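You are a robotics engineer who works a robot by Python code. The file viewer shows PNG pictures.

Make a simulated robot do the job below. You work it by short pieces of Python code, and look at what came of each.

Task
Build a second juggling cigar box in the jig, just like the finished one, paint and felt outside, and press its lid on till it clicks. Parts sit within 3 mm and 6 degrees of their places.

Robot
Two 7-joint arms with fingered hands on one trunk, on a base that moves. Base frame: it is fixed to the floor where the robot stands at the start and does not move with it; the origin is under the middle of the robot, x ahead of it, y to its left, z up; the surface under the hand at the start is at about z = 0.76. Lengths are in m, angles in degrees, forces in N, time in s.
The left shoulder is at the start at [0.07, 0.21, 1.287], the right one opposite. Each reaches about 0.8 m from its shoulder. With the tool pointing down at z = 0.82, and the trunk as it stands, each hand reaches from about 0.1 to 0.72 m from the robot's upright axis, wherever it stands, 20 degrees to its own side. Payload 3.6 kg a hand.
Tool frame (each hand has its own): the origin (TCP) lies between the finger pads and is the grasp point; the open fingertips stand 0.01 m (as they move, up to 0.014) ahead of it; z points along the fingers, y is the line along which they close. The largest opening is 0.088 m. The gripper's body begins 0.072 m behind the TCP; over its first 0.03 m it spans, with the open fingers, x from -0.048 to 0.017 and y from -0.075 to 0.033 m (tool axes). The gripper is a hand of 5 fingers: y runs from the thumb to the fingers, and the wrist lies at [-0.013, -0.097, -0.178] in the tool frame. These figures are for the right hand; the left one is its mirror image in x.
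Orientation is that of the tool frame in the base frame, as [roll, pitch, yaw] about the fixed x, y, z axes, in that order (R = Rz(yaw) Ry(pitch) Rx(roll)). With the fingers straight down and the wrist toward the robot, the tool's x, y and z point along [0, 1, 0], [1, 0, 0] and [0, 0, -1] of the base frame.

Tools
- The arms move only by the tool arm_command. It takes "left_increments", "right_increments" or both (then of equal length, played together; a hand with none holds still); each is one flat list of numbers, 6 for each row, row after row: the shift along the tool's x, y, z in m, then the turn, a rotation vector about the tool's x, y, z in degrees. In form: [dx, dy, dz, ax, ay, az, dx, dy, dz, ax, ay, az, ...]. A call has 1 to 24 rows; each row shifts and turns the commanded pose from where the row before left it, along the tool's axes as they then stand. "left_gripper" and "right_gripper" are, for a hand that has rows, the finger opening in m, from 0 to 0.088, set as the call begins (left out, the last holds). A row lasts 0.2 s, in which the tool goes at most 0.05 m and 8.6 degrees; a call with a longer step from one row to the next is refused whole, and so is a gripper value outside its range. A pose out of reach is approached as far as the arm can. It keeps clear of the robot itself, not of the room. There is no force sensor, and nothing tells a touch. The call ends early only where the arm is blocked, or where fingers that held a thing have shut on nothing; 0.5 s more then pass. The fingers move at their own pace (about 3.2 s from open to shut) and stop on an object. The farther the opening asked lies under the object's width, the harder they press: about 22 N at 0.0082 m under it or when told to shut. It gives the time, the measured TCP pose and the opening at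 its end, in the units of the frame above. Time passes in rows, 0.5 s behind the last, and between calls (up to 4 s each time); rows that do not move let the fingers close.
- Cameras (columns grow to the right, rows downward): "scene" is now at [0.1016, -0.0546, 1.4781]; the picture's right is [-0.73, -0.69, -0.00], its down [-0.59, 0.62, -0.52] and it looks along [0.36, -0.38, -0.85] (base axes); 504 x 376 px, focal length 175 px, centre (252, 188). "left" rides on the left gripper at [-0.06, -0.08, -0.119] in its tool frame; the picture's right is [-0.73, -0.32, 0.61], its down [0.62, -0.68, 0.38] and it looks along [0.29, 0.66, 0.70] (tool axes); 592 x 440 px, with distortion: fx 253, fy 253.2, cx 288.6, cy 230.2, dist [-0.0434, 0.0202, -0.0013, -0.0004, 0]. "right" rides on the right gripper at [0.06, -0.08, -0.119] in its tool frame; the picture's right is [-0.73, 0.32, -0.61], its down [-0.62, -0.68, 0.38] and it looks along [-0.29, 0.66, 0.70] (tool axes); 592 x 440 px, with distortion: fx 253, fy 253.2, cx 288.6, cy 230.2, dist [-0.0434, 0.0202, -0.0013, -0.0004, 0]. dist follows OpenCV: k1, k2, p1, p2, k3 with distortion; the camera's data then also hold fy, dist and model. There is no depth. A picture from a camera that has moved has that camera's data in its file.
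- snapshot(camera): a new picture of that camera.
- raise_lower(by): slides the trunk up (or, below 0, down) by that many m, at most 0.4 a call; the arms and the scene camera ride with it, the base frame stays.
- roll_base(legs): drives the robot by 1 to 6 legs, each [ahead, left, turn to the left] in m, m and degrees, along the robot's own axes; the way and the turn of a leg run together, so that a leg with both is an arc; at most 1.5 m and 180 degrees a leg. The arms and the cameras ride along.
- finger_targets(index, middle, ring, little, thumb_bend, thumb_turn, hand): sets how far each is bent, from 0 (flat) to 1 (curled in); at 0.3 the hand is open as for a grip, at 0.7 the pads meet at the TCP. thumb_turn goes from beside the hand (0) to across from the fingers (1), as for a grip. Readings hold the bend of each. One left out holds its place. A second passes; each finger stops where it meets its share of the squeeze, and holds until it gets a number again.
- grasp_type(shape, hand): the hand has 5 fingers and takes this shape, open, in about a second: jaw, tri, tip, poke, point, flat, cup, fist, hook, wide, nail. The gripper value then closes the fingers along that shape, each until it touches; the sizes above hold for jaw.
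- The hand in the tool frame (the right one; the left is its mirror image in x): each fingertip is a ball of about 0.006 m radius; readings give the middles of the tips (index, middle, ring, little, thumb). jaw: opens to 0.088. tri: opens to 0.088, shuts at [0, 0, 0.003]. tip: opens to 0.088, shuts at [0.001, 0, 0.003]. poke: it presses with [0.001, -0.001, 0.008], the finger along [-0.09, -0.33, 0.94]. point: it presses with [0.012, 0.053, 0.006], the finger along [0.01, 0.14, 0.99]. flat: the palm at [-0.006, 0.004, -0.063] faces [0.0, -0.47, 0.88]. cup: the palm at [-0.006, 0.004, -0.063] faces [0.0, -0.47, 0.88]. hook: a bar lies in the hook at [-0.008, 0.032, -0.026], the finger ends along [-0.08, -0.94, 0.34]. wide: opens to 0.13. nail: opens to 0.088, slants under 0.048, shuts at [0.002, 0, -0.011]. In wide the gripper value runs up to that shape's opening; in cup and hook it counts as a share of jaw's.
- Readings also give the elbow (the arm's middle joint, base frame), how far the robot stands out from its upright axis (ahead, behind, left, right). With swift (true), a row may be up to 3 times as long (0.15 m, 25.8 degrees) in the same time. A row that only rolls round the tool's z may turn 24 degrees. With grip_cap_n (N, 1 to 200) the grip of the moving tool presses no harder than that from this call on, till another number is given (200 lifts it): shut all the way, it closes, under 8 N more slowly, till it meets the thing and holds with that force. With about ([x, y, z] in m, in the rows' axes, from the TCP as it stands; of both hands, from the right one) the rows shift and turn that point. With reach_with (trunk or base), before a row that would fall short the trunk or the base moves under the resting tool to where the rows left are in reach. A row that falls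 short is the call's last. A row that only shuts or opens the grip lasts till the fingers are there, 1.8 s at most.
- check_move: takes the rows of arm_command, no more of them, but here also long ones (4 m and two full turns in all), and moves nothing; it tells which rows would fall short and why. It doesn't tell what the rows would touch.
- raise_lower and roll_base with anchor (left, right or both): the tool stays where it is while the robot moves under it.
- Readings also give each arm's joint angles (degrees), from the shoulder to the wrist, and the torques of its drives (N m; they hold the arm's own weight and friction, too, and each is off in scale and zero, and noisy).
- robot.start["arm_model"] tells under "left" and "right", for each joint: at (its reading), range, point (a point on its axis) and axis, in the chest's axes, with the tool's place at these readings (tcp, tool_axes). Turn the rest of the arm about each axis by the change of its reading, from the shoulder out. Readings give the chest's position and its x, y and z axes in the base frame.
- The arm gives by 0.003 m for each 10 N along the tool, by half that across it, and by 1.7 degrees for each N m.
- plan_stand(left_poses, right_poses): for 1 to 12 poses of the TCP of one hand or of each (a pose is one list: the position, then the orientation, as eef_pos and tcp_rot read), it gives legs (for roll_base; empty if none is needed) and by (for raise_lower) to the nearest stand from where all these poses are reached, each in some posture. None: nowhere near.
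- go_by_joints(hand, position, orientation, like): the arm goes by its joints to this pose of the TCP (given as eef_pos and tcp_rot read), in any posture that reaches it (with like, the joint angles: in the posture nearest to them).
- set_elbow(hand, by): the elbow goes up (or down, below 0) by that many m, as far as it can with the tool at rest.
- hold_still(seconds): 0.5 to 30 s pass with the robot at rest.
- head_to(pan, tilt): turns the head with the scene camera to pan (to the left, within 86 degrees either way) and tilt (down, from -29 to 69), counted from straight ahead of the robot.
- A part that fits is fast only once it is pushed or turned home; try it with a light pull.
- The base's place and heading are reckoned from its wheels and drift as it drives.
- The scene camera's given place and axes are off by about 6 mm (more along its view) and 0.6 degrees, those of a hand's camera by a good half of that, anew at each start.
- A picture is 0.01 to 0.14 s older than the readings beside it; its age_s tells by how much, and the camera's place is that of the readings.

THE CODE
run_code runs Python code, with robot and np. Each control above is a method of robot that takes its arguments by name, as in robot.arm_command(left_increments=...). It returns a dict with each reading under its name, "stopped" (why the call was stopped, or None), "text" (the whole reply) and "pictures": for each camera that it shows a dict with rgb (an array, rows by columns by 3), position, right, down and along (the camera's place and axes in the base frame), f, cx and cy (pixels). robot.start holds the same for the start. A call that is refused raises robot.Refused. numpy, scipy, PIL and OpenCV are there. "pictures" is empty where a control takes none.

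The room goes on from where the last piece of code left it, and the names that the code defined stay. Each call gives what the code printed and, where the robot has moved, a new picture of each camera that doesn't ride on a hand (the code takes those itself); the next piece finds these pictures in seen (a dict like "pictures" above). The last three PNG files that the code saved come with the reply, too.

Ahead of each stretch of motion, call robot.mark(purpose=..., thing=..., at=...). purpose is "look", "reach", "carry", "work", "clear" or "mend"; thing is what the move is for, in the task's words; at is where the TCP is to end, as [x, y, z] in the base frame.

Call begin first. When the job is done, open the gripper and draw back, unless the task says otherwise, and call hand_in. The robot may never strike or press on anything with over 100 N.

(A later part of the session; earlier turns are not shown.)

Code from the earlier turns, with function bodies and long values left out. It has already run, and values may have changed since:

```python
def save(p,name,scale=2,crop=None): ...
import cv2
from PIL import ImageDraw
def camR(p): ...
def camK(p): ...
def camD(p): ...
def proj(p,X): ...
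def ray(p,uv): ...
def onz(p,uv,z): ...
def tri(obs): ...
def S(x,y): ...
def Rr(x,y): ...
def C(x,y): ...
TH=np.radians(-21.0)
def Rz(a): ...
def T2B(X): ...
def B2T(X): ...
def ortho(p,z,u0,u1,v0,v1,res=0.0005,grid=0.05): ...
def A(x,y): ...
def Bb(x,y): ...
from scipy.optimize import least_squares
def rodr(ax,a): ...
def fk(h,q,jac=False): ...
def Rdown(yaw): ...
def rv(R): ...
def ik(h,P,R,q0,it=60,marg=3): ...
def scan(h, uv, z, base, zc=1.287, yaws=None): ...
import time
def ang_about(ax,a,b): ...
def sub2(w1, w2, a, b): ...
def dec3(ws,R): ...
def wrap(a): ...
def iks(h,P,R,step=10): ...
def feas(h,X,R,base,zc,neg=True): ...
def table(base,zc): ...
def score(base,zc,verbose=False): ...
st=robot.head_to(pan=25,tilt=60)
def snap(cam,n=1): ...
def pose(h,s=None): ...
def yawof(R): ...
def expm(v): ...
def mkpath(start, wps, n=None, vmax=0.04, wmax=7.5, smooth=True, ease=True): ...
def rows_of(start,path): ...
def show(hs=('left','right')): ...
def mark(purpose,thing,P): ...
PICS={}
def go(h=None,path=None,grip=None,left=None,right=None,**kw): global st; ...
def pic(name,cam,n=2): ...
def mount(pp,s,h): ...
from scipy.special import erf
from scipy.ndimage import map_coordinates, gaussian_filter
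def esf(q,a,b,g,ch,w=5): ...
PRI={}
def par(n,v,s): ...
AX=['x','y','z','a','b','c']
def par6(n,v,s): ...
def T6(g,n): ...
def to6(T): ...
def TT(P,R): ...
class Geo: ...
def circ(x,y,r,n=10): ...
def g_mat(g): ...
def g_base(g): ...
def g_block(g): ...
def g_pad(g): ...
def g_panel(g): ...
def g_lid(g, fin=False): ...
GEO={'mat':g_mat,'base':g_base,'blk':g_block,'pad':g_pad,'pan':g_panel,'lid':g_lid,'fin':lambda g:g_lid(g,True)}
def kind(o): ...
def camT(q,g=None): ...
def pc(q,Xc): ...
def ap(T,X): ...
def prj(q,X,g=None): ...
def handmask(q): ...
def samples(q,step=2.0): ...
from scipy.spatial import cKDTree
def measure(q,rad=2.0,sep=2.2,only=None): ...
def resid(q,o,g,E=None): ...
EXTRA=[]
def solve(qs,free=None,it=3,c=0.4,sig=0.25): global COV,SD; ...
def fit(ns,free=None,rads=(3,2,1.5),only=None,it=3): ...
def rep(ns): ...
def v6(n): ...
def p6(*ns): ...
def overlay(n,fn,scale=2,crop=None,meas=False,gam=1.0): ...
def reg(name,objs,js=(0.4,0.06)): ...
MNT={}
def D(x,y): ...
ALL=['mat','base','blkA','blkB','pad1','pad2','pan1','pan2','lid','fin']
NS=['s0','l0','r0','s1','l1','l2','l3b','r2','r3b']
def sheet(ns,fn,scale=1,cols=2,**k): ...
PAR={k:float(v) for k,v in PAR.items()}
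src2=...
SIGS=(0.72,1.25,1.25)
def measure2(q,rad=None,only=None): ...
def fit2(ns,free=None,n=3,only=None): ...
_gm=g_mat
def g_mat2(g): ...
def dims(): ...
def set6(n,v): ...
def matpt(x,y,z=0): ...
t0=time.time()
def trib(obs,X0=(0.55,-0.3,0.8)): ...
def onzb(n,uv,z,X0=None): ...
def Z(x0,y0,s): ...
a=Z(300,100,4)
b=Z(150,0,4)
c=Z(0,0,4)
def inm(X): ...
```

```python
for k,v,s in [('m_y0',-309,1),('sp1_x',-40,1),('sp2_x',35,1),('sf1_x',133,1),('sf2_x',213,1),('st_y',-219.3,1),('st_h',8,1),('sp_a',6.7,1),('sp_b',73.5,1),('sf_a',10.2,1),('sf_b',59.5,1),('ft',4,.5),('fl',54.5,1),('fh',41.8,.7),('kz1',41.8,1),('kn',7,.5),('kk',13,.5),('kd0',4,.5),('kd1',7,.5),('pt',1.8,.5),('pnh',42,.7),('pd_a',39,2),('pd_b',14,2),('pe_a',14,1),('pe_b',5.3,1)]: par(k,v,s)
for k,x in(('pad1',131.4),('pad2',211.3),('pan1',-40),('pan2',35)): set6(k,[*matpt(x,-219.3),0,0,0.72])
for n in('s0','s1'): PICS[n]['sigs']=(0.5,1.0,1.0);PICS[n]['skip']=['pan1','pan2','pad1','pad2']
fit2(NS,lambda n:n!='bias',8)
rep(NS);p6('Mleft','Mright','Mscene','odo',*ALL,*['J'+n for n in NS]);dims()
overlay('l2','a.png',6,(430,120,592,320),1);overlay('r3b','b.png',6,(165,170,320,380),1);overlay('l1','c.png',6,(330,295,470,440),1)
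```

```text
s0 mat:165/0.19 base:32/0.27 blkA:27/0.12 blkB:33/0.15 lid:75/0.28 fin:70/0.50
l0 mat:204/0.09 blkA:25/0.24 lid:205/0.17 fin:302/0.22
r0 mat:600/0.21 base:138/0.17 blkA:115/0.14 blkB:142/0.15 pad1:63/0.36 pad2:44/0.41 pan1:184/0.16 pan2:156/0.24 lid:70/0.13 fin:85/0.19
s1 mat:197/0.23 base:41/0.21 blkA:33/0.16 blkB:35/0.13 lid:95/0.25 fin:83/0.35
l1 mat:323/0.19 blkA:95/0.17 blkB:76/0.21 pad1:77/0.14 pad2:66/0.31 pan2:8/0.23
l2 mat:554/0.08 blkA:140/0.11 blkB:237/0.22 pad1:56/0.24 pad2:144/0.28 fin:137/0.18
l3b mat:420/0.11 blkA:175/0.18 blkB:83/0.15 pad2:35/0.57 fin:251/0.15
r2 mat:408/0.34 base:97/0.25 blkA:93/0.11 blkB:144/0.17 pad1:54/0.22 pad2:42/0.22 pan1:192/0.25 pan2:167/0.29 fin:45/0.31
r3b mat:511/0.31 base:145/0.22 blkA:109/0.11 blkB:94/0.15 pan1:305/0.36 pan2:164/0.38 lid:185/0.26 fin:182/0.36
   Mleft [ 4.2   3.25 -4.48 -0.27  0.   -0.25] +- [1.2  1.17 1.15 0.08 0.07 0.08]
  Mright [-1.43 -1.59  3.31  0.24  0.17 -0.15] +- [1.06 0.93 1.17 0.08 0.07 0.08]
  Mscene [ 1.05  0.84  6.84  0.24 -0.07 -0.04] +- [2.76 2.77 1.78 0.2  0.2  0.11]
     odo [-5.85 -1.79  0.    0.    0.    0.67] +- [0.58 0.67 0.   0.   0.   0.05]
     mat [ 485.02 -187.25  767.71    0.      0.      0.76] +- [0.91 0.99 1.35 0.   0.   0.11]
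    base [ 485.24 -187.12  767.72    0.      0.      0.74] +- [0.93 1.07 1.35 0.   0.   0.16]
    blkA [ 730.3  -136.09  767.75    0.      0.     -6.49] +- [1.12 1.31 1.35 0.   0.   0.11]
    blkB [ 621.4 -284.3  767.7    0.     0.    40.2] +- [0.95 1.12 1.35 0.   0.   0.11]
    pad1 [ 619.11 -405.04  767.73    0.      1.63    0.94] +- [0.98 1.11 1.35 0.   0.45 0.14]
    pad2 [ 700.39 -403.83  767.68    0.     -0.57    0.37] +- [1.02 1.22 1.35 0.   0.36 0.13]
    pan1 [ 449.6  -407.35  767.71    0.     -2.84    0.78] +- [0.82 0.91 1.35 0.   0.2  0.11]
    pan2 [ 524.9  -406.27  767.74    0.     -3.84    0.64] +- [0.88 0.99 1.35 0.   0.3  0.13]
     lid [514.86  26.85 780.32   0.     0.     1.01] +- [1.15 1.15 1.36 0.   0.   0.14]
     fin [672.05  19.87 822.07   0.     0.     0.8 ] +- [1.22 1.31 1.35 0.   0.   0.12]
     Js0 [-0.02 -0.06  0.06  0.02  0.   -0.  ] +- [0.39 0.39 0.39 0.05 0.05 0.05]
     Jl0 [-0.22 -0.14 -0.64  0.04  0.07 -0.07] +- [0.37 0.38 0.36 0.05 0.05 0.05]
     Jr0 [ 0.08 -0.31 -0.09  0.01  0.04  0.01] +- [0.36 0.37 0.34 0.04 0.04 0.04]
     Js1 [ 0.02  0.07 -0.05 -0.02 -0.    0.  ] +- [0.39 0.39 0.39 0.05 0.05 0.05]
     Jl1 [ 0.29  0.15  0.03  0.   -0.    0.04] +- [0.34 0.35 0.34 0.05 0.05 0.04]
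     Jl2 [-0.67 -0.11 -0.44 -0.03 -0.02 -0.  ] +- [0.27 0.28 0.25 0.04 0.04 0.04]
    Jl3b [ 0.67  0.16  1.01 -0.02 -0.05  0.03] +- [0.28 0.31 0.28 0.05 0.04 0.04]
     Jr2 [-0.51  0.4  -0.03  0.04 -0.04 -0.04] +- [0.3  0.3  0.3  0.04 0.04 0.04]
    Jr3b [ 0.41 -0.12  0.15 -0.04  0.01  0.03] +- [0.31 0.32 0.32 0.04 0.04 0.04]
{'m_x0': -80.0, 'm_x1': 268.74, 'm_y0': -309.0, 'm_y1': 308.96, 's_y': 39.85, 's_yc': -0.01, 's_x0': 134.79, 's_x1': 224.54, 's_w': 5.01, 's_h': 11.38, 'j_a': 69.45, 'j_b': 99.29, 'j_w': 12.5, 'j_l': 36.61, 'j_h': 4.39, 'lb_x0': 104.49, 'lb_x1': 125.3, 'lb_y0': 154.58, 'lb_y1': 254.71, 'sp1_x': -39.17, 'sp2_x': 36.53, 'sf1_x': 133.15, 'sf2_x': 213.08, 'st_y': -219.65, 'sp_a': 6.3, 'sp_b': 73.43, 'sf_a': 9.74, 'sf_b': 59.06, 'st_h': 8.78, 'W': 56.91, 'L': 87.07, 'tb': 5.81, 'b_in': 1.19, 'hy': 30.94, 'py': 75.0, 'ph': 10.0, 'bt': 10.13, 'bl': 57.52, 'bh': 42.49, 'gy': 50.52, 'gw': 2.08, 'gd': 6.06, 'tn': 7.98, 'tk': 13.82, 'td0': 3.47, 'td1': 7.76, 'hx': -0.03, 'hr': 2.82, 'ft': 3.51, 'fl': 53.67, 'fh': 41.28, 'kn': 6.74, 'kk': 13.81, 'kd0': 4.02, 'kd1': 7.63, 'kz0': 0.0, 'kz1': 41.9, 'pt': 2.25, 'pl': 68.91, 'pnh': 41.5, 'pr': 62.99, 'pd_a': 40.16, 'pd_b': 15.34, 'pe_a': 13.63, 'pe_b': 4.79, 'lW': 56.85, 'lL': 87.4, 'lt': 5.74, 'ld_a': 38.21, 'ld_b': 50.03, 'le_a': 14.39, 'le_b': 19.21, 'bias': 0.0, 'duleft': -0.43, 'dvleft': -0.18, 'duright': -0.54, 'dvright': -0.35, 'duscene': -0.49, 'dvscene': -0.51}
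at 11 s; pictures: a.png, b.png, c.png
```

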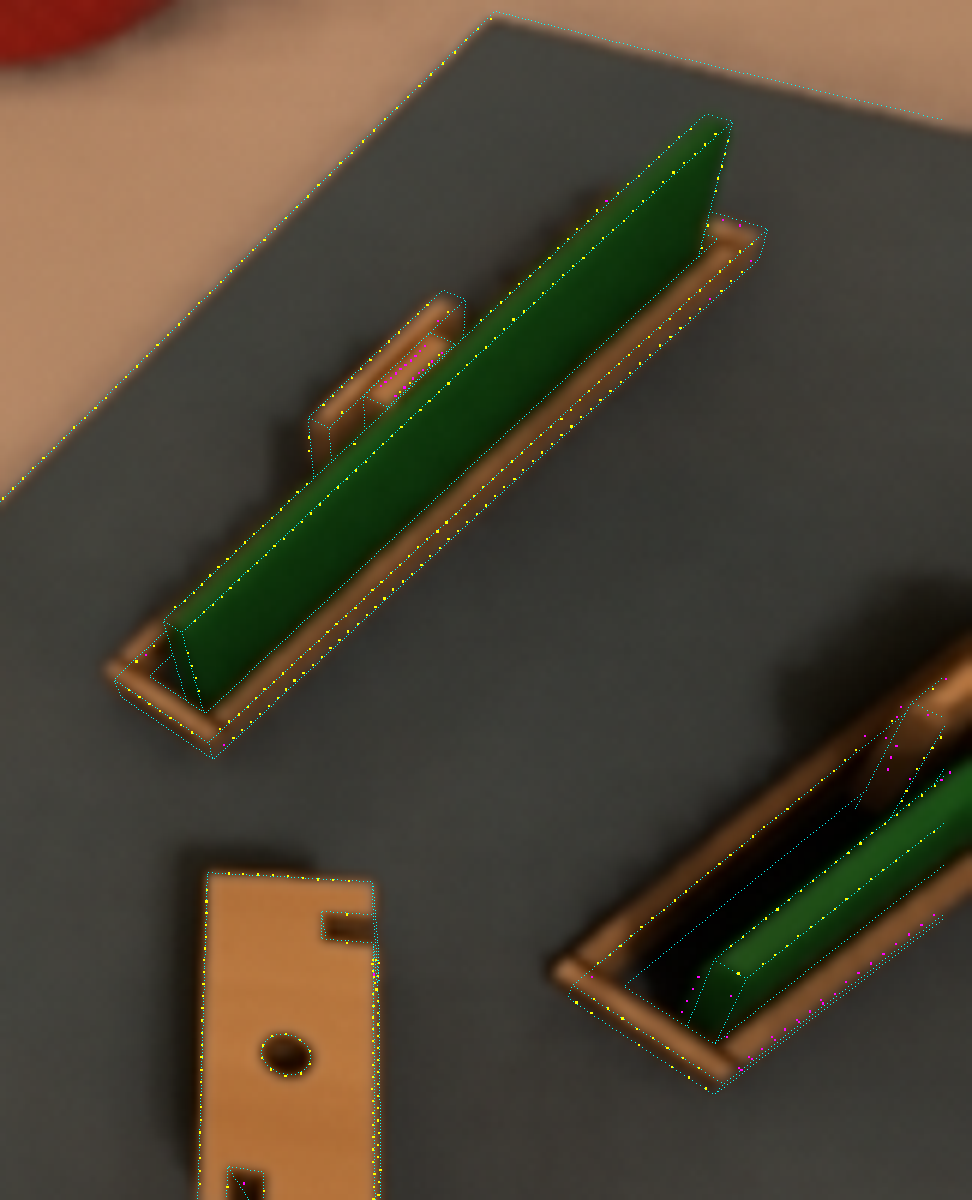

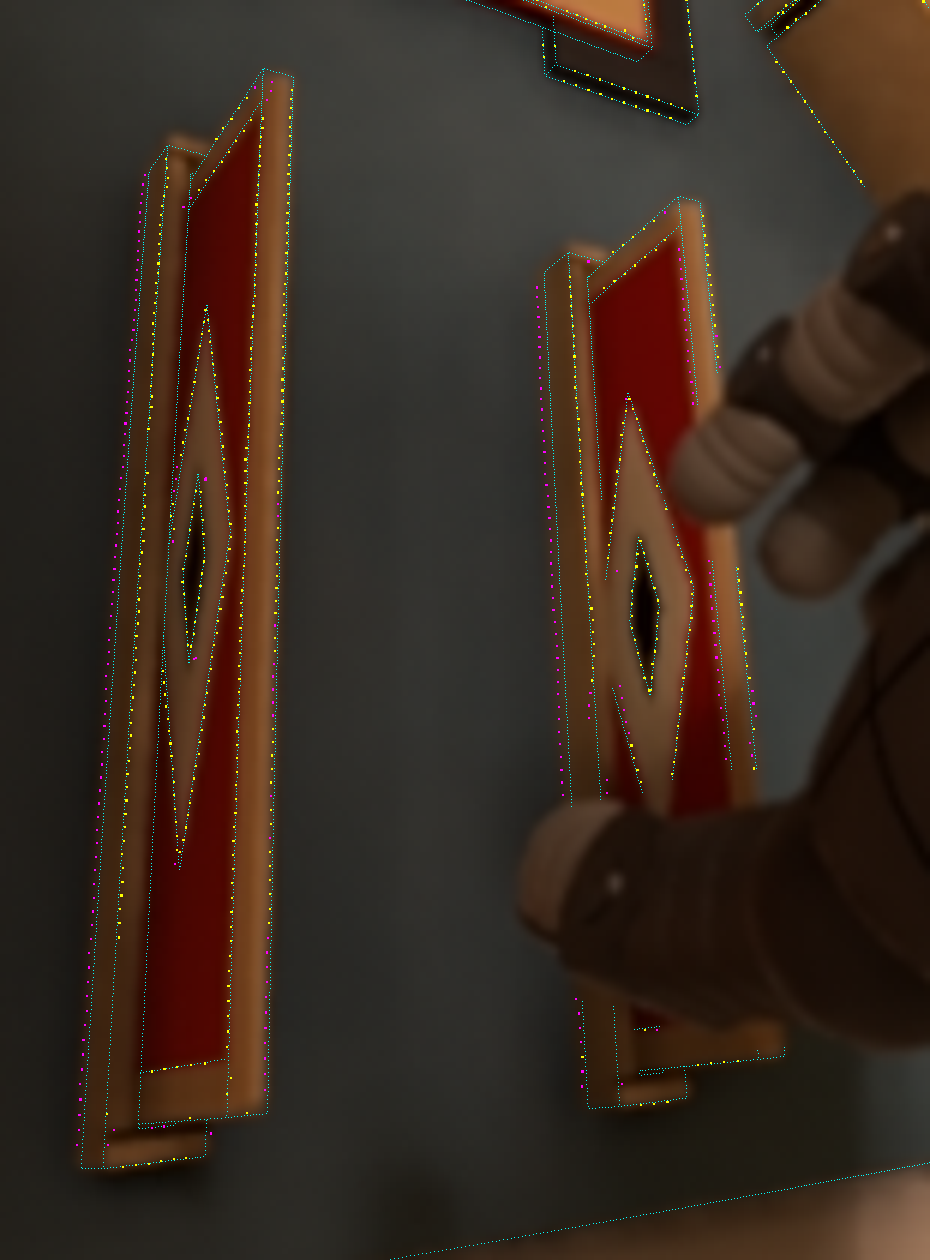

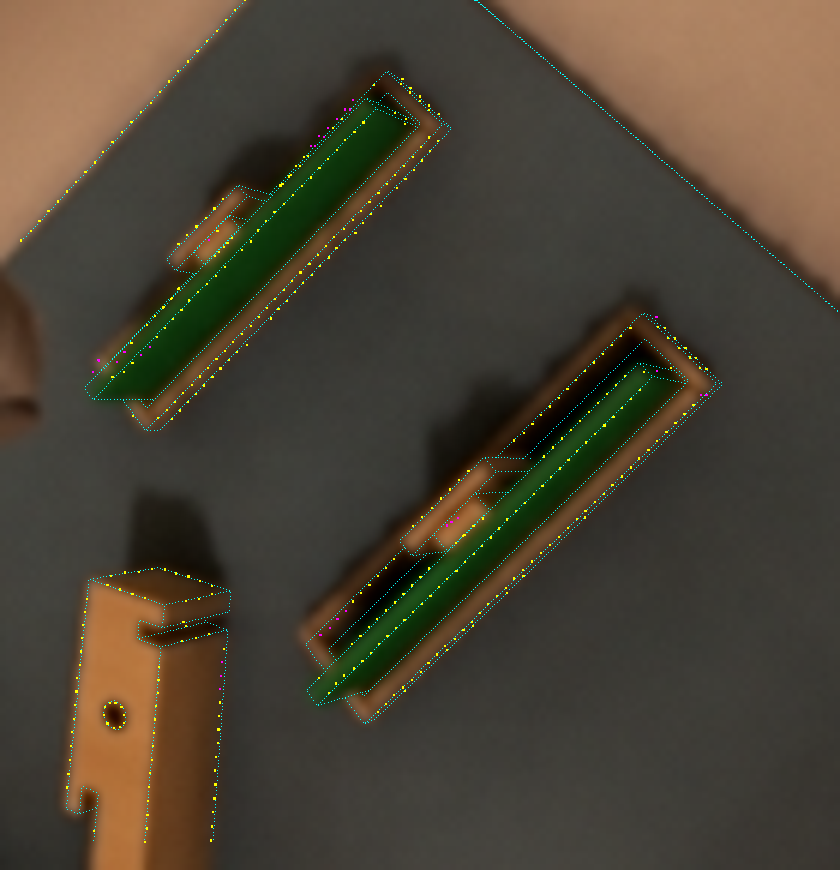

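```python
def g_mat2(g):
    G=_gm(g);n=len(G.E);G.E=[e[:-1]+((0 if i in(0,9) else e[-1]*.5) if i<12 else (0 if i>=n-64 else e[-1]),) for i,e in enumerate(G.E)];return G
GEO['mat']=g_mat2
for n in NS: PICS[n]['skip']=['pan1','pan2','pad1','pad2']
fit2(NS,lambda n:n!='bias' and n[:3] not in('pan','pad') and n not in 'sp1_x sp2_x sf1_x sf2_x st_y sp_a sp_b sf_a sf_b st_h ft fl fh kn kk kd0 kd1 kz1 pt pl pnh pr pd_a pd_b pe_a pe_b'.split(),3)
rep(NS);p6('Mleft','Mright','mat','base','blkA','blkB',*['J'+n for n in NS])
print(trib([('s0',np.array(S(388,207))-.5),('r0',c(905,262))]))
im=overlay('r3b',None,5,(310,20,480,210),gam=.8);d=ImageDraw.Draw(im)
def dots(im,n,X,sc,crop,col='white',r_=2):
    d=ImageDraw.Draw(im)
    for uv in prj(PICS[n],np.array(X)/1000.):
        x,y=(uv[0]+.5-crop[0])*sc-.5,(uv[1]+.5-crop[1])*sc-.5;d.ellipse([x-r_,y-r_,x+r_,y+r_],outline=col)
dots(im,'r3b',[(790,v,825) for v in range(-150,200,25)],5,(310,20));im.save('a.png')
def tcpT(q): return camT(q)@np.linalg.inv(MNT[q['cam']]@T6(PAR.get,'M'+q['cam']))
def tips(im,n,T,ft,sc,crop):
    q=PICS[n];C=camT(q)[:3,3]
    for X in ap(T,np.array(ft)):
        v=X-C;v/=np.linalg.norm(v);e1=np.cross(v,[0,0,1]);e1/=np.linalg.norm(e1);e2=np.cross(v,e1)
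        dots(im,n,[1000*(X+.006*(np.cos(t)*e1+np.sin(t)*e2)) for t in np.arange(0,6.28,.2)],sc,crop,'white',.5)
tips(im,'r3b',tcpT(PICS['l3b']),st['left_fingertips'],5,(310,20));im.save('a.png')
im=overlay('l3b',None,5,(180,140,420,360),gam=.6);tips(im,'l3b',tcpT(PICS['l3b']),st['left_fingertips'],5,(180,140));dots(im,'l3b',[(790,v,825) for v in range(-150,200,25)],5,(180,140));im.save('b.png')
im=overlay('l0',None,4,(310,0,592,230),gam=.8);dots(im,'l0',[(790,v,825) for v in range(-150,200,25)],4,(310,0));im.save('c.png')
```

```text
s0 mat:106/0.16 base:32/0.28 blkA:27/0.12 blkB:33/0.14 lid:76/0.28 fin:70/0.50
l0 mat:204/0.09 blkA:24/0.18 lid:206/0.17 fin:303/0.22
r0 mat:296/0.18 base:139/0.16 blkA:114/0.15 blkB:142/0.14 lid:70/0.13 fin:85/0.19
s1 mat:114/0.20 base:41/0.21 blkA:34/0.16 blkB:35/0.11 lid:94/0.24 fin:81/0.35
l1 mat:116/0.13 blkA:95/0.16 blkB:76/0.17
l2 mat:363/0.06 blkA:140/0.10 blkB:236/0.20 fin:137/0.17
l3b mat:374/0.12 blkA:180/0.17 blkB:83/0.15 fin:252/0.15
r2 mat:161/0.17 base:100/0.25 blkA:93/0.10 blkB:140/0.14 fin:45/0.35
r3b mat:249/0.17 base:146/0.22 blkA:109/0.12 blkB:93/0.14 lid:184/0.29 fin:182/0.34
   Mleft [ 4.35  3.07 -4.4  -0.29  0.07 -0.22] +- [1.06 1.14 0.65 0.08 0.07 0.09]
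  Mright [-1.43 -1.69  3.79  0.26  0.12 -0.13] +- [0.84 0.83 0.75 0.09 0.08 0.09]
     mat [ 485.   -187.37  767.71    0.      0.      0.74] +- [0.96 1.06 0.05 0.   0.   0.11]
    base [ 485.22 -187.2   767.72    0.      0.      0.72] +- [0.98 1.13 0.11 0.   0.   0.16]
    blkA [ 730.18 -136.26  767.72    0.      0.     -6.5 ] +- [1.22 1.39 0.1  0.   0.   0.12]
    blkB [ 621.21 -284.44  767.74    0.      0.     40.18] +- [1.03 1.18 0.1  0.   0.   0.12]
     Js0 [-0.02 -0.06  0.05  0.02  0.01 -0.01] +- [0.39 0.39 0.39 0.05 0.05 0.06]
     Jl0 [-0.13 -0.12 -0.47  0.04  0.05 -0.07] +- [0.37 0.38 0.37 0.05 0.05 0.05]
     Jr0 [ 0.01 -0.23 -0.08 -0.    0.01  0.01] +- [0.37 0.37 0.35 0.04 0.05 0.04]
     Js1 [ 0.02  0.06 -0.04 -0.02 -0.01  0.01] +- [0.39 0.39 0.39 0.05 0.05 0.06]
     Jl1 [ 0.14  0.   -0.17  0.    0.03  0.05] +- [0.35 0.36 0.36 0.05 0.05 0.04]
     Jl2 [-0.58 -0.02 -0.43 -0.02 -0.03 -0.  ] +- [0.29 0.28 0.26 0.04 0.04 0.04]
    Jl3b [ 0.65  0.19  1.03 -0.03 -0.05  0.02] +- [0.28 0.31 0.29 0.05 0.04 0.04]
     Jr2 [-0.31  0.22  0.02  0.04 -0.05 -0.06] +- [0.32 0.31 0.32 0.04 0.04 0.04]
    Jr3b [ 0.28 -0.02  0.09 -0.03  0.04  0.04] +- [0.33 0.33 0.34 0.04 0.04 0.04]
(array([ 809.2723, -122.9534,  807.2433]), array([ 0. ,  0.3,  0.1, -0.1]))
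at 11 s; pictures: a.png, b.png, c.png
```

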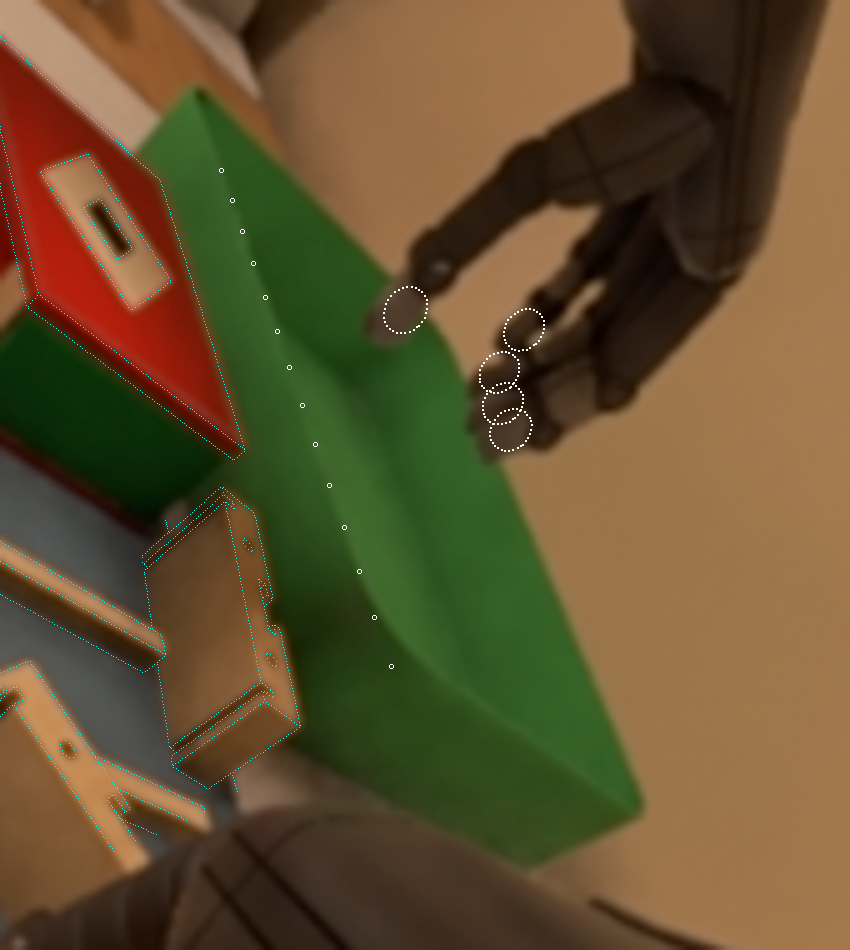

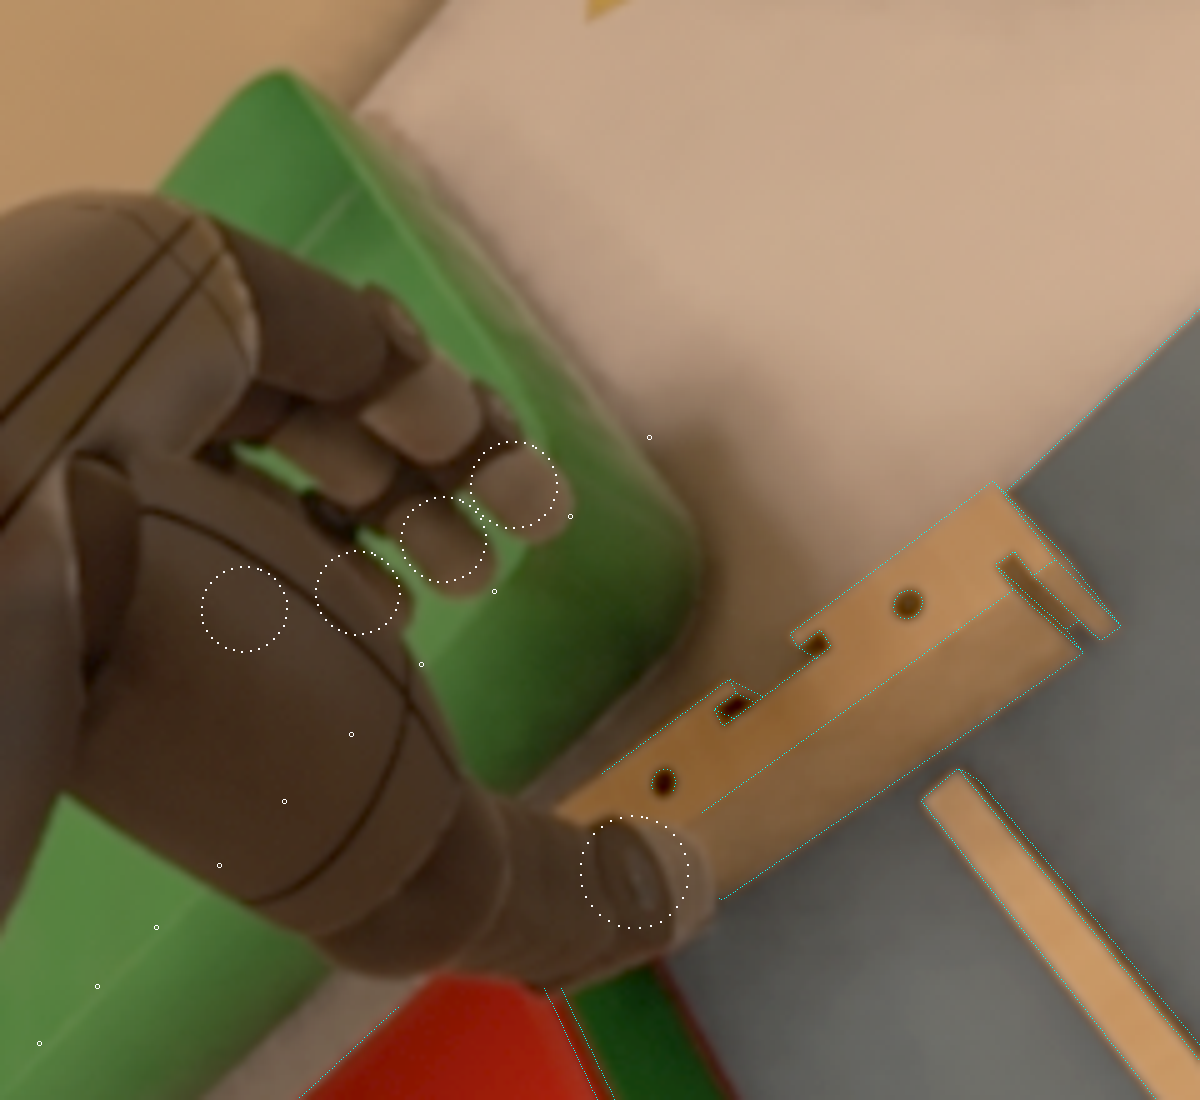

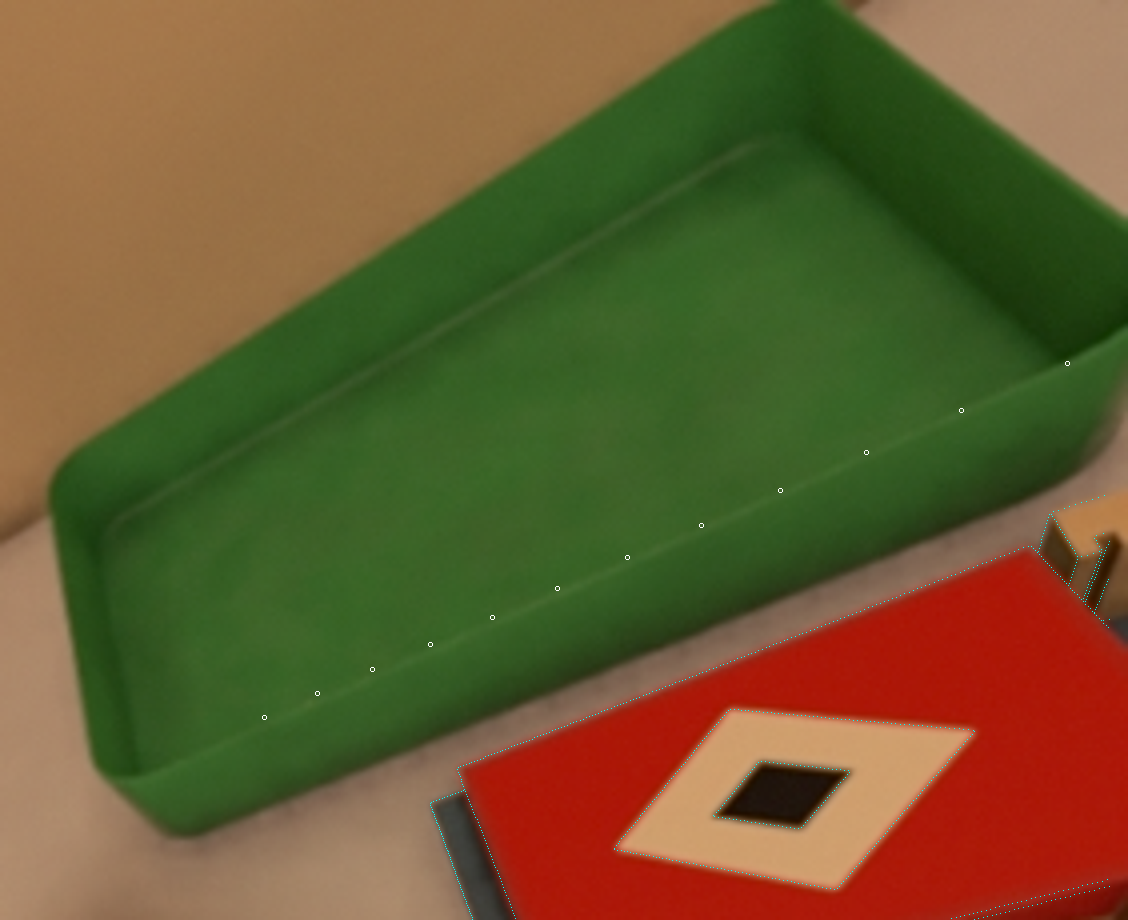

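```python
TIPOBS=[]
zb=Z(180,140,5);za=Z(310,20,5);zr=Z(165,170,6)
TIPOBS+=[('l3b','l3b',0,zb(532,501)),('l3b','l3b',1,zb(457,557)),('l3b','l3b',4,zb(661,884)),('r3b','l3b',4,za(387,326)),('r3b','l3b',0,za(494,443)),
 ('r3b','r3b',0,zr(720,473)),('r3b','r3b',1,zr(809,552)),('r3b','r3b',4,zr(585,875))]
def tcpTg(q,g): return camT(q,g)@np.linalg.inv(MNT[q['cam']]@T6(g,'M'+q['cam']))
def ex_tips(g):
    return np.concatenate([(prj(PICS[n],ap(tcpTg(PICS[m],g),np.array(PICS[m]['st'][PICS[m]['cam']+'_fingertips'][i])),g)[0]-uv)/1.2 for n,m,i,uv in TIPOBS])
EXTRA.append(ex_tips)
EXTRA[0]=lambda g:np.array([(g(o+'.z')-g('mat.z'))/0.1 for o in('base','blkA','blkB')])
THIN='sp1_x sp2_x sf1_x sf2_x st_y sp_a sp_b sf_a sf_b st_h ft fl fh kn kk kd0 kd1 kz1 pt pl pnh pr pd_a pd_b pe_a pe_b'.split()
RELM={o:np.linalg.inv(T6(PAR.get,'mat'))@T6(PAR.get,o) for o in('pan1','pan2','pad1','pad2')}
def sync():
    for o,T in RELM.items(): set6(o,to6(T6(PAR.get,'mat')@T))
FREE=lambda n:n!='bias' and n[:3] not in('pan','pad') and n not in THIN
fit2(NS,FREE,3);sync()
rep(NS);p6('Mleft','Mright','Mscene','mat','base','blkA','blkB',*['J'+n for n in NS]);print(np.round(ex_tips(PAR.get)*1.2,1));dims()
```

```text
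s0 mat:110/0.16 base:32/0.29 blkA:27/0.11 blkB:33/0.14 lid:78/0.26 fin:70/0.50
l0 mat:204/0.09 blkA:25/0.22 lid:206/0.17 fin:303/0.22
r0 mat:299/0.18 base:140/0.17 blkA:115/0.15 blkB:143/0.14 lid:70/0.13 fin:85/0.19
s1 mat:114/0.20 base:41/0.21 blkA:34/0.15 blkB:35/0.10 lid:94/0.25 fin:80/0.36
l1 mat:116/0.12 blkA:94/0.16 blkB:76/0.18
l2 mat:362/0.06 blkA:135/0.11 blkB:237/0.22 fin:137/0.17
l3b mat:373/0.12 blkA:179/0.17 blkB:83/0.14 fin:251/0.15
r2 mat:161/0.18 base:95/0.23 blkA:93/0.10 blkB:142/0.14 fin:45/0.35
r3b mat:249/0.17 base:142/0.22 blkA:109/0.12 blkB:93/0.14 lid:186/0.28 fin:183/0.34
   Mleft [ 1.97  0.57 -7.27 -0.28  0.08 -0.21] +- [0.41 0.43 0.89 0.07 0.06 0.06]
  Mright [ 1.66 -1.74  0.28  0.21  0.14 -0.11] +- [0.4  0.44 0.9  0.07 0.07 0.06]
  Mscene [ 2.32 -1.43  3.14  0.24 -0.1  -0.01] +- [2.89 2.82 1.48 0.21 0.21 0.1 ]
     mat [ 485.42 -188.12  771.45    0.      0.      0.73] +- [0.57 0.54 0.87 0.   0.   0.07]
    base [ 485.67 -187.93  771.45    0.      0.      0.7 ] +- [0.6  0.66 0.87 0.   0.   0.14]
    blkA [ 731.11 -136.96  771.46    0.      0.     -6.51] +- [0.73 0.63 0.87 0.   0.   0.08]
    blkB [ 621.89 -285.36  771.48    0.      0.     40.18] +- [0.64 0.48 0.87 0.   0.   0.08]
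     Js0 [-0.03 -0.08  0.05  0.02  0.   -0.  ] +- [0.39 0.39 0.39 0.05 0.05 0.06]
     Jl0 [-0.12  0.03 -0.64  0.03  0.08 -0.05] +- [0.37 0.37 0.35 0.05 0.05 0.05]
     Jr0 [ 0.16 -0.39 -0.02  0.    0.03  0.03] +- [0.36 0.36 0.35 0.04 0.05 0.04]
     Js1 [ 0.04  0.08 -0.05 -0.02 -0.    0.  ] +- [0.39 0.39 0.39 0.05 0.05 0.06]
     Jl1 [ 0.27 -0.2  -0.25  0.02  0.03  0.04] +- [0.34 0.35 0.35 0.04 0.05 0.04]
     Jl2 [-0.47 -0.11 -0.31 -0.02 -0.04 -0.01] +- [0.28 0.27 0.26 0.04 0.04 0.04]
    Jl3b [ 0.72  0.19  1.29 -0.03 -0.06  0.01] +- [0.28 0.3  0.27 0.05 0.04 0.04]
     Jr2 [-0.31  0.13  0.02  0.05 -0.05 -0.07] +- [0.32 0.31 0.32 0.04 0.04 0.04]
    Jr3b [ 0.04 -0.31  0.11 -0.02  0.02  0.03] +- [0.3  0.29 0.33 0.04 0.04 0.04]
[-0.2  0.3  1.  -0.2 -1.5  0.3  0.9 -1.5  0.5 -1.3 -0.2  0.8 -0.5  0.4  1.2  1.8]
{'m_x0': -80.0, 'm_x1': 269.13, 'm_y0': -309.0, 'm_y1': 309.39, 's_y': 39.92, 's_yc': 0.05, 's_x0': 134.96, 's_x1': 224.88, 's_w': 5.02, 's_h': 11.39, 'j_a': 69.46, 'j_b': 99.4, 'j_w': 12.5, 'j_l': 36.6, 'j_h': 4.55, 'lb_x0': 104.67, 'lb_x1': 125.51, 'lb_y0': 154.76, 'lb_y1': 255.08, 'sp1_x': -39.17, 'sp2_x': 36.53, 'sf1_x': 133.15, 'sf2_x': 213.08, 'st_y': -219.65, 'sp_a': 6.3, 'sp_b': 73.43, 'sf_a': 9.74, 'sf_b': 59.06, 'st_h': 8.78, 'W': 56.95, 'L': 87.18, 'tb': 5.92, 'b_in': 1.18, 'hy': 30.97, 'py': 75.0, 'ph': 10.0, 'bt': 10.16, 'bl': 57.6, 'bh': 42.53, 'gy': 50.56, 'gw': 2.08, 'gd': 6.08, 'tn': 7.94, 'tk': 13.83, 'td0': 3.47, 'td1': 7.77, 'hx': -0.01, 'hr': 2.81, 'ft': 3.51, 'fl': 53.67, 'fh': 41.28, 'kn': 6.74, 'kk': 13.81, 'kd0': 4.02, 'kd1': 7.63, 'kz0': 0.0, 'kz1': 41.9, 'pt': 2.25, 'pl': 68.91, 'pnh': 41.5, 'pr': 62.99, 'pd_a': 40.16, 'pd_b': 15.34, 'pe_a': 13.63, 'pe_b': 4.79, 'lW': 56.91, 'lL': 87.52, 'lt': 5.76, 'ld_a': 38.25, 'ld_b': 50.11, 'le_a': 14.4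, 'le_b': 19.24, 'bias': 0.0, 'duleft': -0.18, 'dvleft': -0.13, 'duright': -0.56, 'dvright': -0.3, 'duscene': -0.52, 'dvscene': -0.51}
at 11 s; pictures: none, as the robot has not moved
```

```python
par('tip_z',4.3,0.7);par('tip_y',0,2);par('thm_z',4,1);par('thm_y',0,2);par('thm_x',0,1)
def tipX(q,i,g):
    X=np.array(q['st'][q['cam']+'_fingertips'][i]);sx=1 if q['cam']=='right' else -1
    return X+(np.array([sx*g('thm_x'),g('thm_y'),g('thm_z')]) if i==4 else np.array([0,g('tip_y'),g('tip_z')]))/1000
def ex_tips(g):
    return np.concatenate([(prj(PICS[n],ap(tcpTg(PICS[m],g),tipX(PICS[m],i,g)),g)[0]-uv)/1.5 for n,m,i,uv in TIPOBS])
EXTRA[2]=ex_tips
fit2(NS,FREE,2);sync()
p6('Mleft','Mright','Mscene','mat','base','blkA','blkB');print(np.round(ex_tips(PAR.get)*1.5,1),[round(PAR[k],1) for k in('tip_z','tip_y','thm_z','thm_y','thm_x')])
TA=T6(PAR.get,'blkA');yA=PAR['blkA.c']
GA=ap(TA,[0,-0.009,0.0425-0.012])[0];print(GA)
mark('reach','first end block',GA)
go('left',mkpath(pose('left'),[(GA+[0,0,0.035],Rdown(yA))],n=4),grip=0.038);show(['left'])
pic('l4','left',3);reg('l4',ALL);PICS['l4']['skip']=['pan1','pan2','pad1','pad2'];NS.append('l4')
overlay('l4','a.png',2)
```

```text
Mleft [ 4.25  1.43 -4.92 -0.25  0.12 -0.15] +- [0.67 0.61 1.06 0.07 0.06 0.07]
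  Mright [-0.65 -1.03  2.75  0.19  0.16 -0.06] +- [0.64 0.59 1.05 0.07 0.07 0.06]
  Mscene [ 2.27 -0.38  6.45  0.21 -0.08  0.05] +- [2.9  2.86 1.58 0.21 0.21 0.1 ]
     mat [ 485.61 -188.35  768.46    0.      0.      0.65] +- [0.74 0.61 1.09 0.   0.   0.08]
    base [ 485.86 -188.14  768.47    0.      0.      0.63] +- [0.76 0.72 1.09 0.   0.   0.14]
    blkA [ 731.07 -137.58  768.47    0.      0.     -6.6 ] +- [0.9  0.73 1.09 0.   0.   0.09]
    blkB [ 621.79 -285.69  768.49    0.      0.     40.1 ] +- [0.8  0.56 1.09 0.   0.   0.09]
[-0.5  0.2  0.7 -0.5 -0.6 -0.5  0.4 -0.5  0.3 -0.7 -0.   0.6 -0.5 -0.   0.1  1. ] [np.float64(4.2), np.float64(1.3), np.float64(4.5), np.float64(0.8), np.float64(0.7)]
[ 0.73   -0.1465  0.799 ]
t 12.1 stopped None chest [0.003, -0.3364, 1.2869]
left [ 0.7303 -0.1452  0.8341] yaw -6.5 z [ 0.005  -0.0023 -1.    ] w 0.0389 q [69.6, 49.8, -113.0, 84.4, 26.4, -35.4, 87.1] tau [10.9, 2.23, 7.69, -0.18, -0.35, -0.16, 0.09]
at 12 s; pictures: scene, a.png
```

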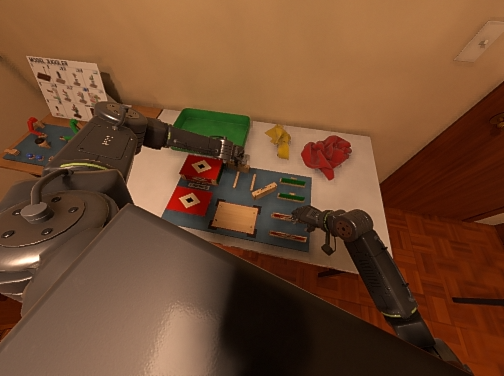

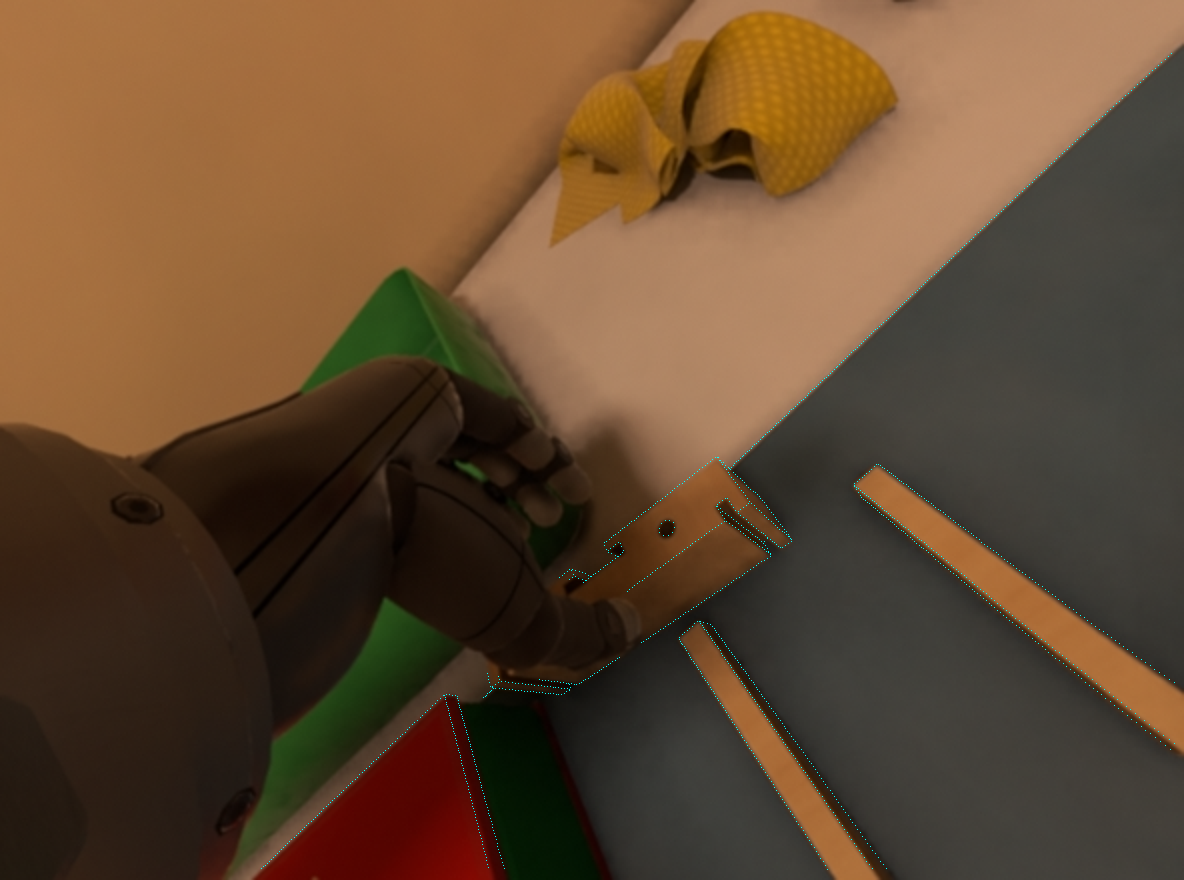

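```python
fit2(NS,FREE,2);sync();p6('Mleft','Jl4','blkA','mat')
def cur(h):
    q=snap(h);T=TT(B2T(q['position']),Rz(TH).T@camR(q).T)@np.linalg.inv(MNT[h]);return T[:3,3],T[:3,:3]
print(cur('left')[0],pose('left')[0])
TA=T6(PAR.get,'blkA');yA=PAR['blkA.c']
GA=ap(TA,[0,-0.009,0.0425-0.011])[0]
go('left',mkpath(pose('left'),[(GA,Rdown(yA))],n=3));show(['left']);print(GA,cur('left')[0])
pic('l5','left',3);reg('l5',ALL);PICS['l5']['skip']=['pan1','pan2','pad1','pad2'];NS.append('l5')
st=robot.arm_command(left_increments=[0.]*6,left_gripper=0.010);show(['left']);print(st['left_fingertips'],st['left_bend'],cur('left')[0])
pic('l6','left',3);reg('l6',ALL);pic('r6','right',3);reg('r6',ALL)
overlay('l5','a.png',4,(220,190,440,400));overlay('l6','b.png',4,(220,190,440,400));overlay('r6','c.png',6,(300,60,460,200))
```

```text
Mleft [ 4.    1.31 -4.82 -0.24  0.1  -0.15] +- [0.65 0.6  1.04 0.07 0.06 0.06]
     Jl4 [-0.13 -0.23 -0.69 -0.02  0.01  0.03] +- [0.25 0.27 0.27 0.05 0.05 0.03]
    blkA [ 731.65 -137.11  767.84    0.      0.     -6.6 ] +- [0.86 0.68 1.06 0.   0.   0.08]
     mat [ 485.93 -188.02  767.85    0.      0.      0.67] +- [0.72 0.58 1.06 0.   0.   0.08]
[ 0.7305 -0.1459  0.8331] [ 0.7303 -0.1452  0.8341]
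t 13.3 stopped None chest [0.0031, -0.3364, 1.2866]
left [ 0.7303 -0.1461  0.7992] yaw -6.5 z [-0.0063  0.006  -1.    ] w 0.039 q [66.1, 45.6, -113.9, 77.4, 24.3, -32.1, 90.0] tau [11.23, 2.14, 6.87, -0.53, -0.32, -0.18, 0.11]
[ 0.7306 -0.1461  0.7993] [ 0.7304 -0.1471  0.7983]
t 14.7 stopped None chest [0.0031, -0.3364, 1.2866]
left [ 0.7305 -0.1461  0.7991] yaw -6.5 z [-0.0046  0.0058 -1.    ] w 0.0127 q [66.1, 45.5, -113.9, 77.3, 24.2, -32.1, 90.1] tau [11.35, 2.31, 6.79, -0.4, -0.28, -0.06, 0.02]
[[-0.0075, 0.0142, 0.0045], [0.0083, 0.0064, 0.0011], [0.0238, 0.0125, 0.0], [0.0353, 0.0104, -0.01], [-0.002, -0.0124, 0.0018]] [0.62, 0.71, 0.65, 0.68, 0.63, 1.0] [ 0.7307 -0.147   0.7981]
at 15 s; pictures: scene, a.png, b.png, c.png
```

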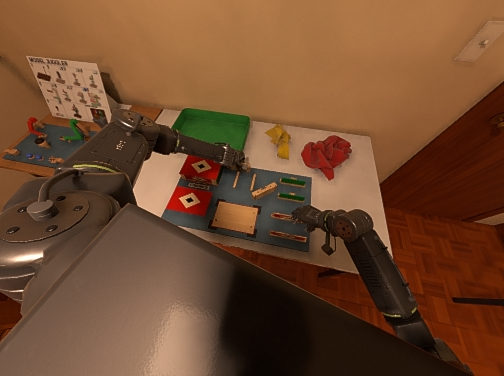

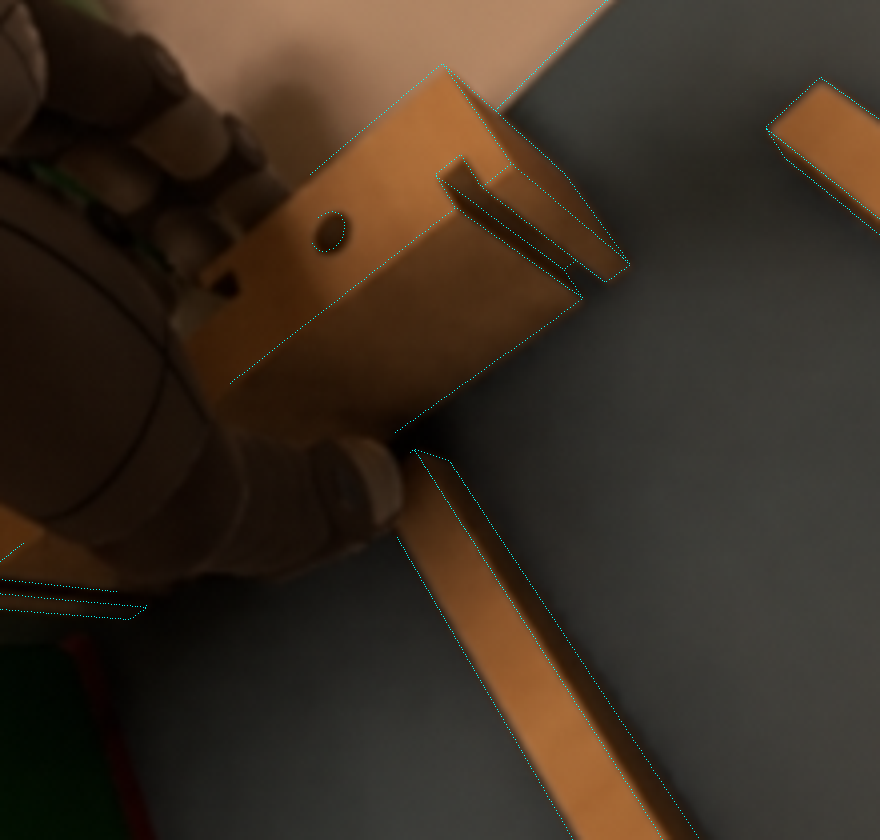

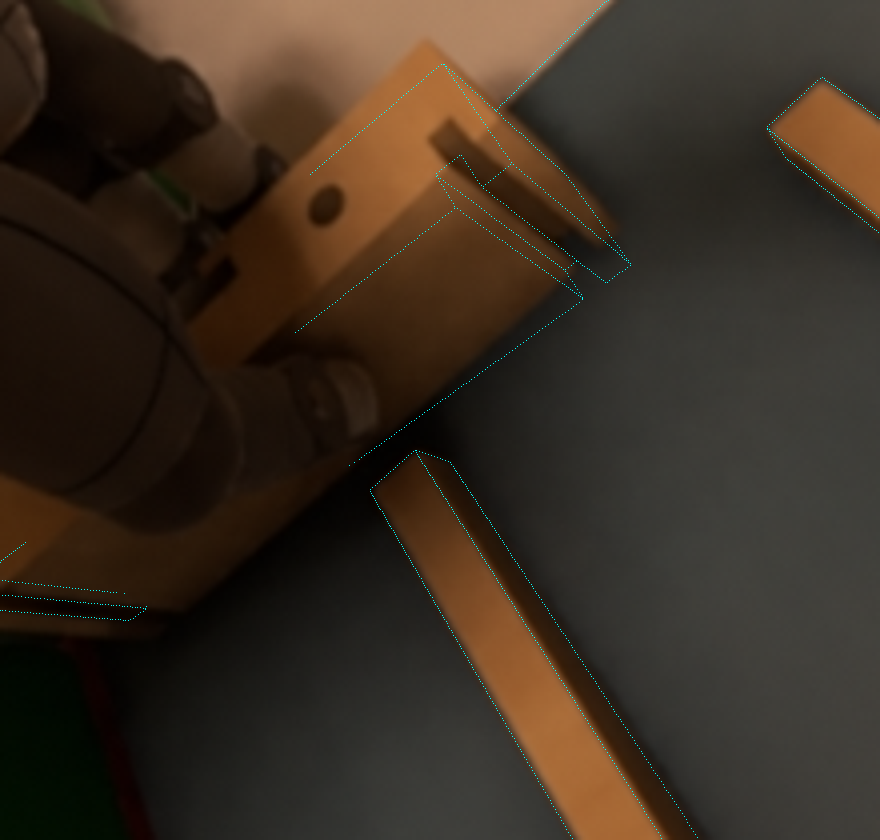

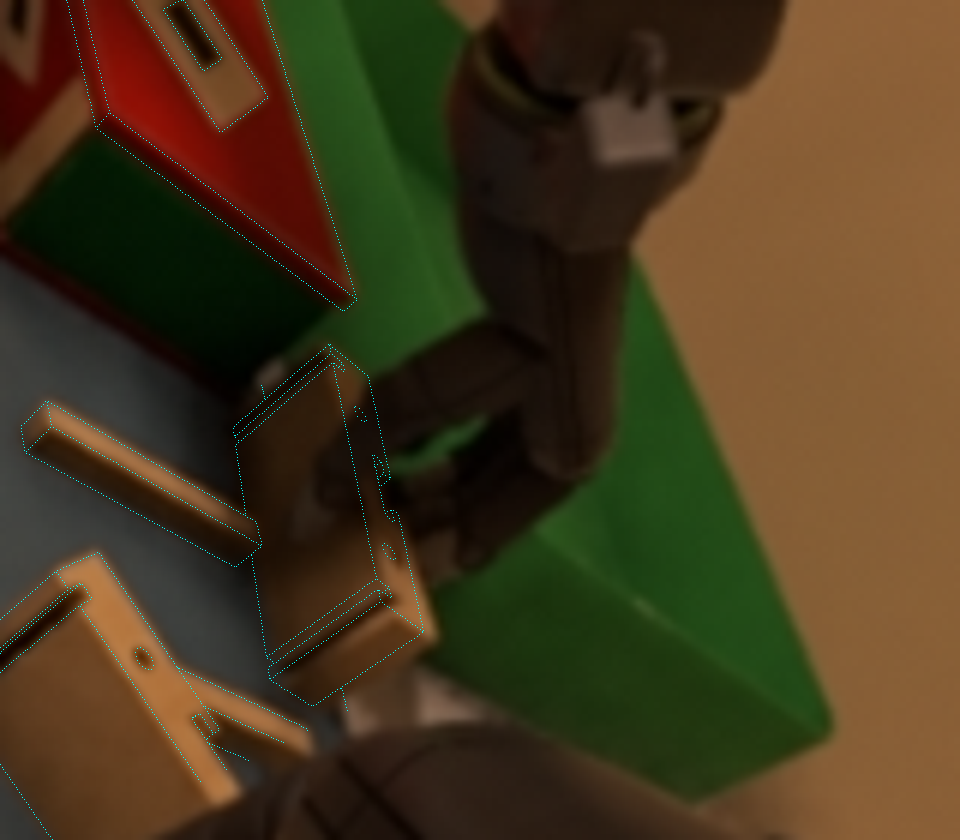

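```python
def newobj(name,T,s=(5,5,5,5,5,5)): par6(name,to6(T),s)
def swap(n,a,b): PICS[n]['objs']=[b if o==a else o for o in PICS[n]['objs']]
def fr(*pre): return lambda n:n.split('.')[0] in pre
for n in('l6','r6'): PICS[n]['skip']=['pan1','pan2','pad1','pad2'];swap(n,'blkA','blkA6')
newobj('blkA6',T6(PAR.get,'blkA')@TT([0.0005,0,0],Rz(np.radians(5.5))))
fit(['l6'],fr('blkA6','Jl6'),rads=(4,3,2));fit2(['l6'],fr('blkA6','Jl6'));rep(['l6']);p6('blkA6','blkA')
H=np.linalg.inv(tcpT(PICS['l6']))@T6(PAR.get,'blkA6')
def blk_target(side,dz=0,base='base'): return T6(PAR.get,base)@TT([0,side*PAR['py']/1000,PAR['tb']/1000+dz],Rz(side*np.pi/2))
def PR(T): return T[:3,3].copy(),T[:3,:3].copy()
Pt,Rt=PR(blk_target(-1,0.030)@np.linalg.inv(H));print(Pt,yawof(Rt),Rt[:,2])
P0_,R0_=pose('left')
path=mkpath((P0_,R0_),[(P0_+[0,0,0.035],R0_),(P0_+[-0.03,-0.005,0.07],Rdown(-17)),(Pt+[0.03,0.015,0.03],Rdown(yawof(Rt)+6)),(Pt,Rt)])
print(len(path),robot.check_move(left_increments=rows_of(pose('left'),path))['text'])
overlay('l6','a.png',4,(190,190,440,400),1,.7)
```

```text
l6 mat:641/0.20 blkA6:228/0.21 fin:123/0.28
   blkA6 [ 732.12 -138.51  767.57   -0.01    1.01   -0.65] +- [0.19 0.09 0.14 0.11 0.22 0.1 ]
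    blkA [ 731.65 -137.11  767.84    0.      0.     -6.6 ] +- [0 0 0 0 0 0]
[ 0.4785 -0.2607  0.8353] -95.08340117354831 [ 0.0062 -0.0118 -0.9999]
15 every row is in reach
left fingertips at the last pose, as now bent (base frame): [[0.341, -0.425, 0.831], [0.358, -0.425, 0.834], [0.368, -0.436, 0.835], [0.38, -0.439, 0.845], [0.357, -0.403, 0.832]]
at 15 s; pictures: scene, a.png
```

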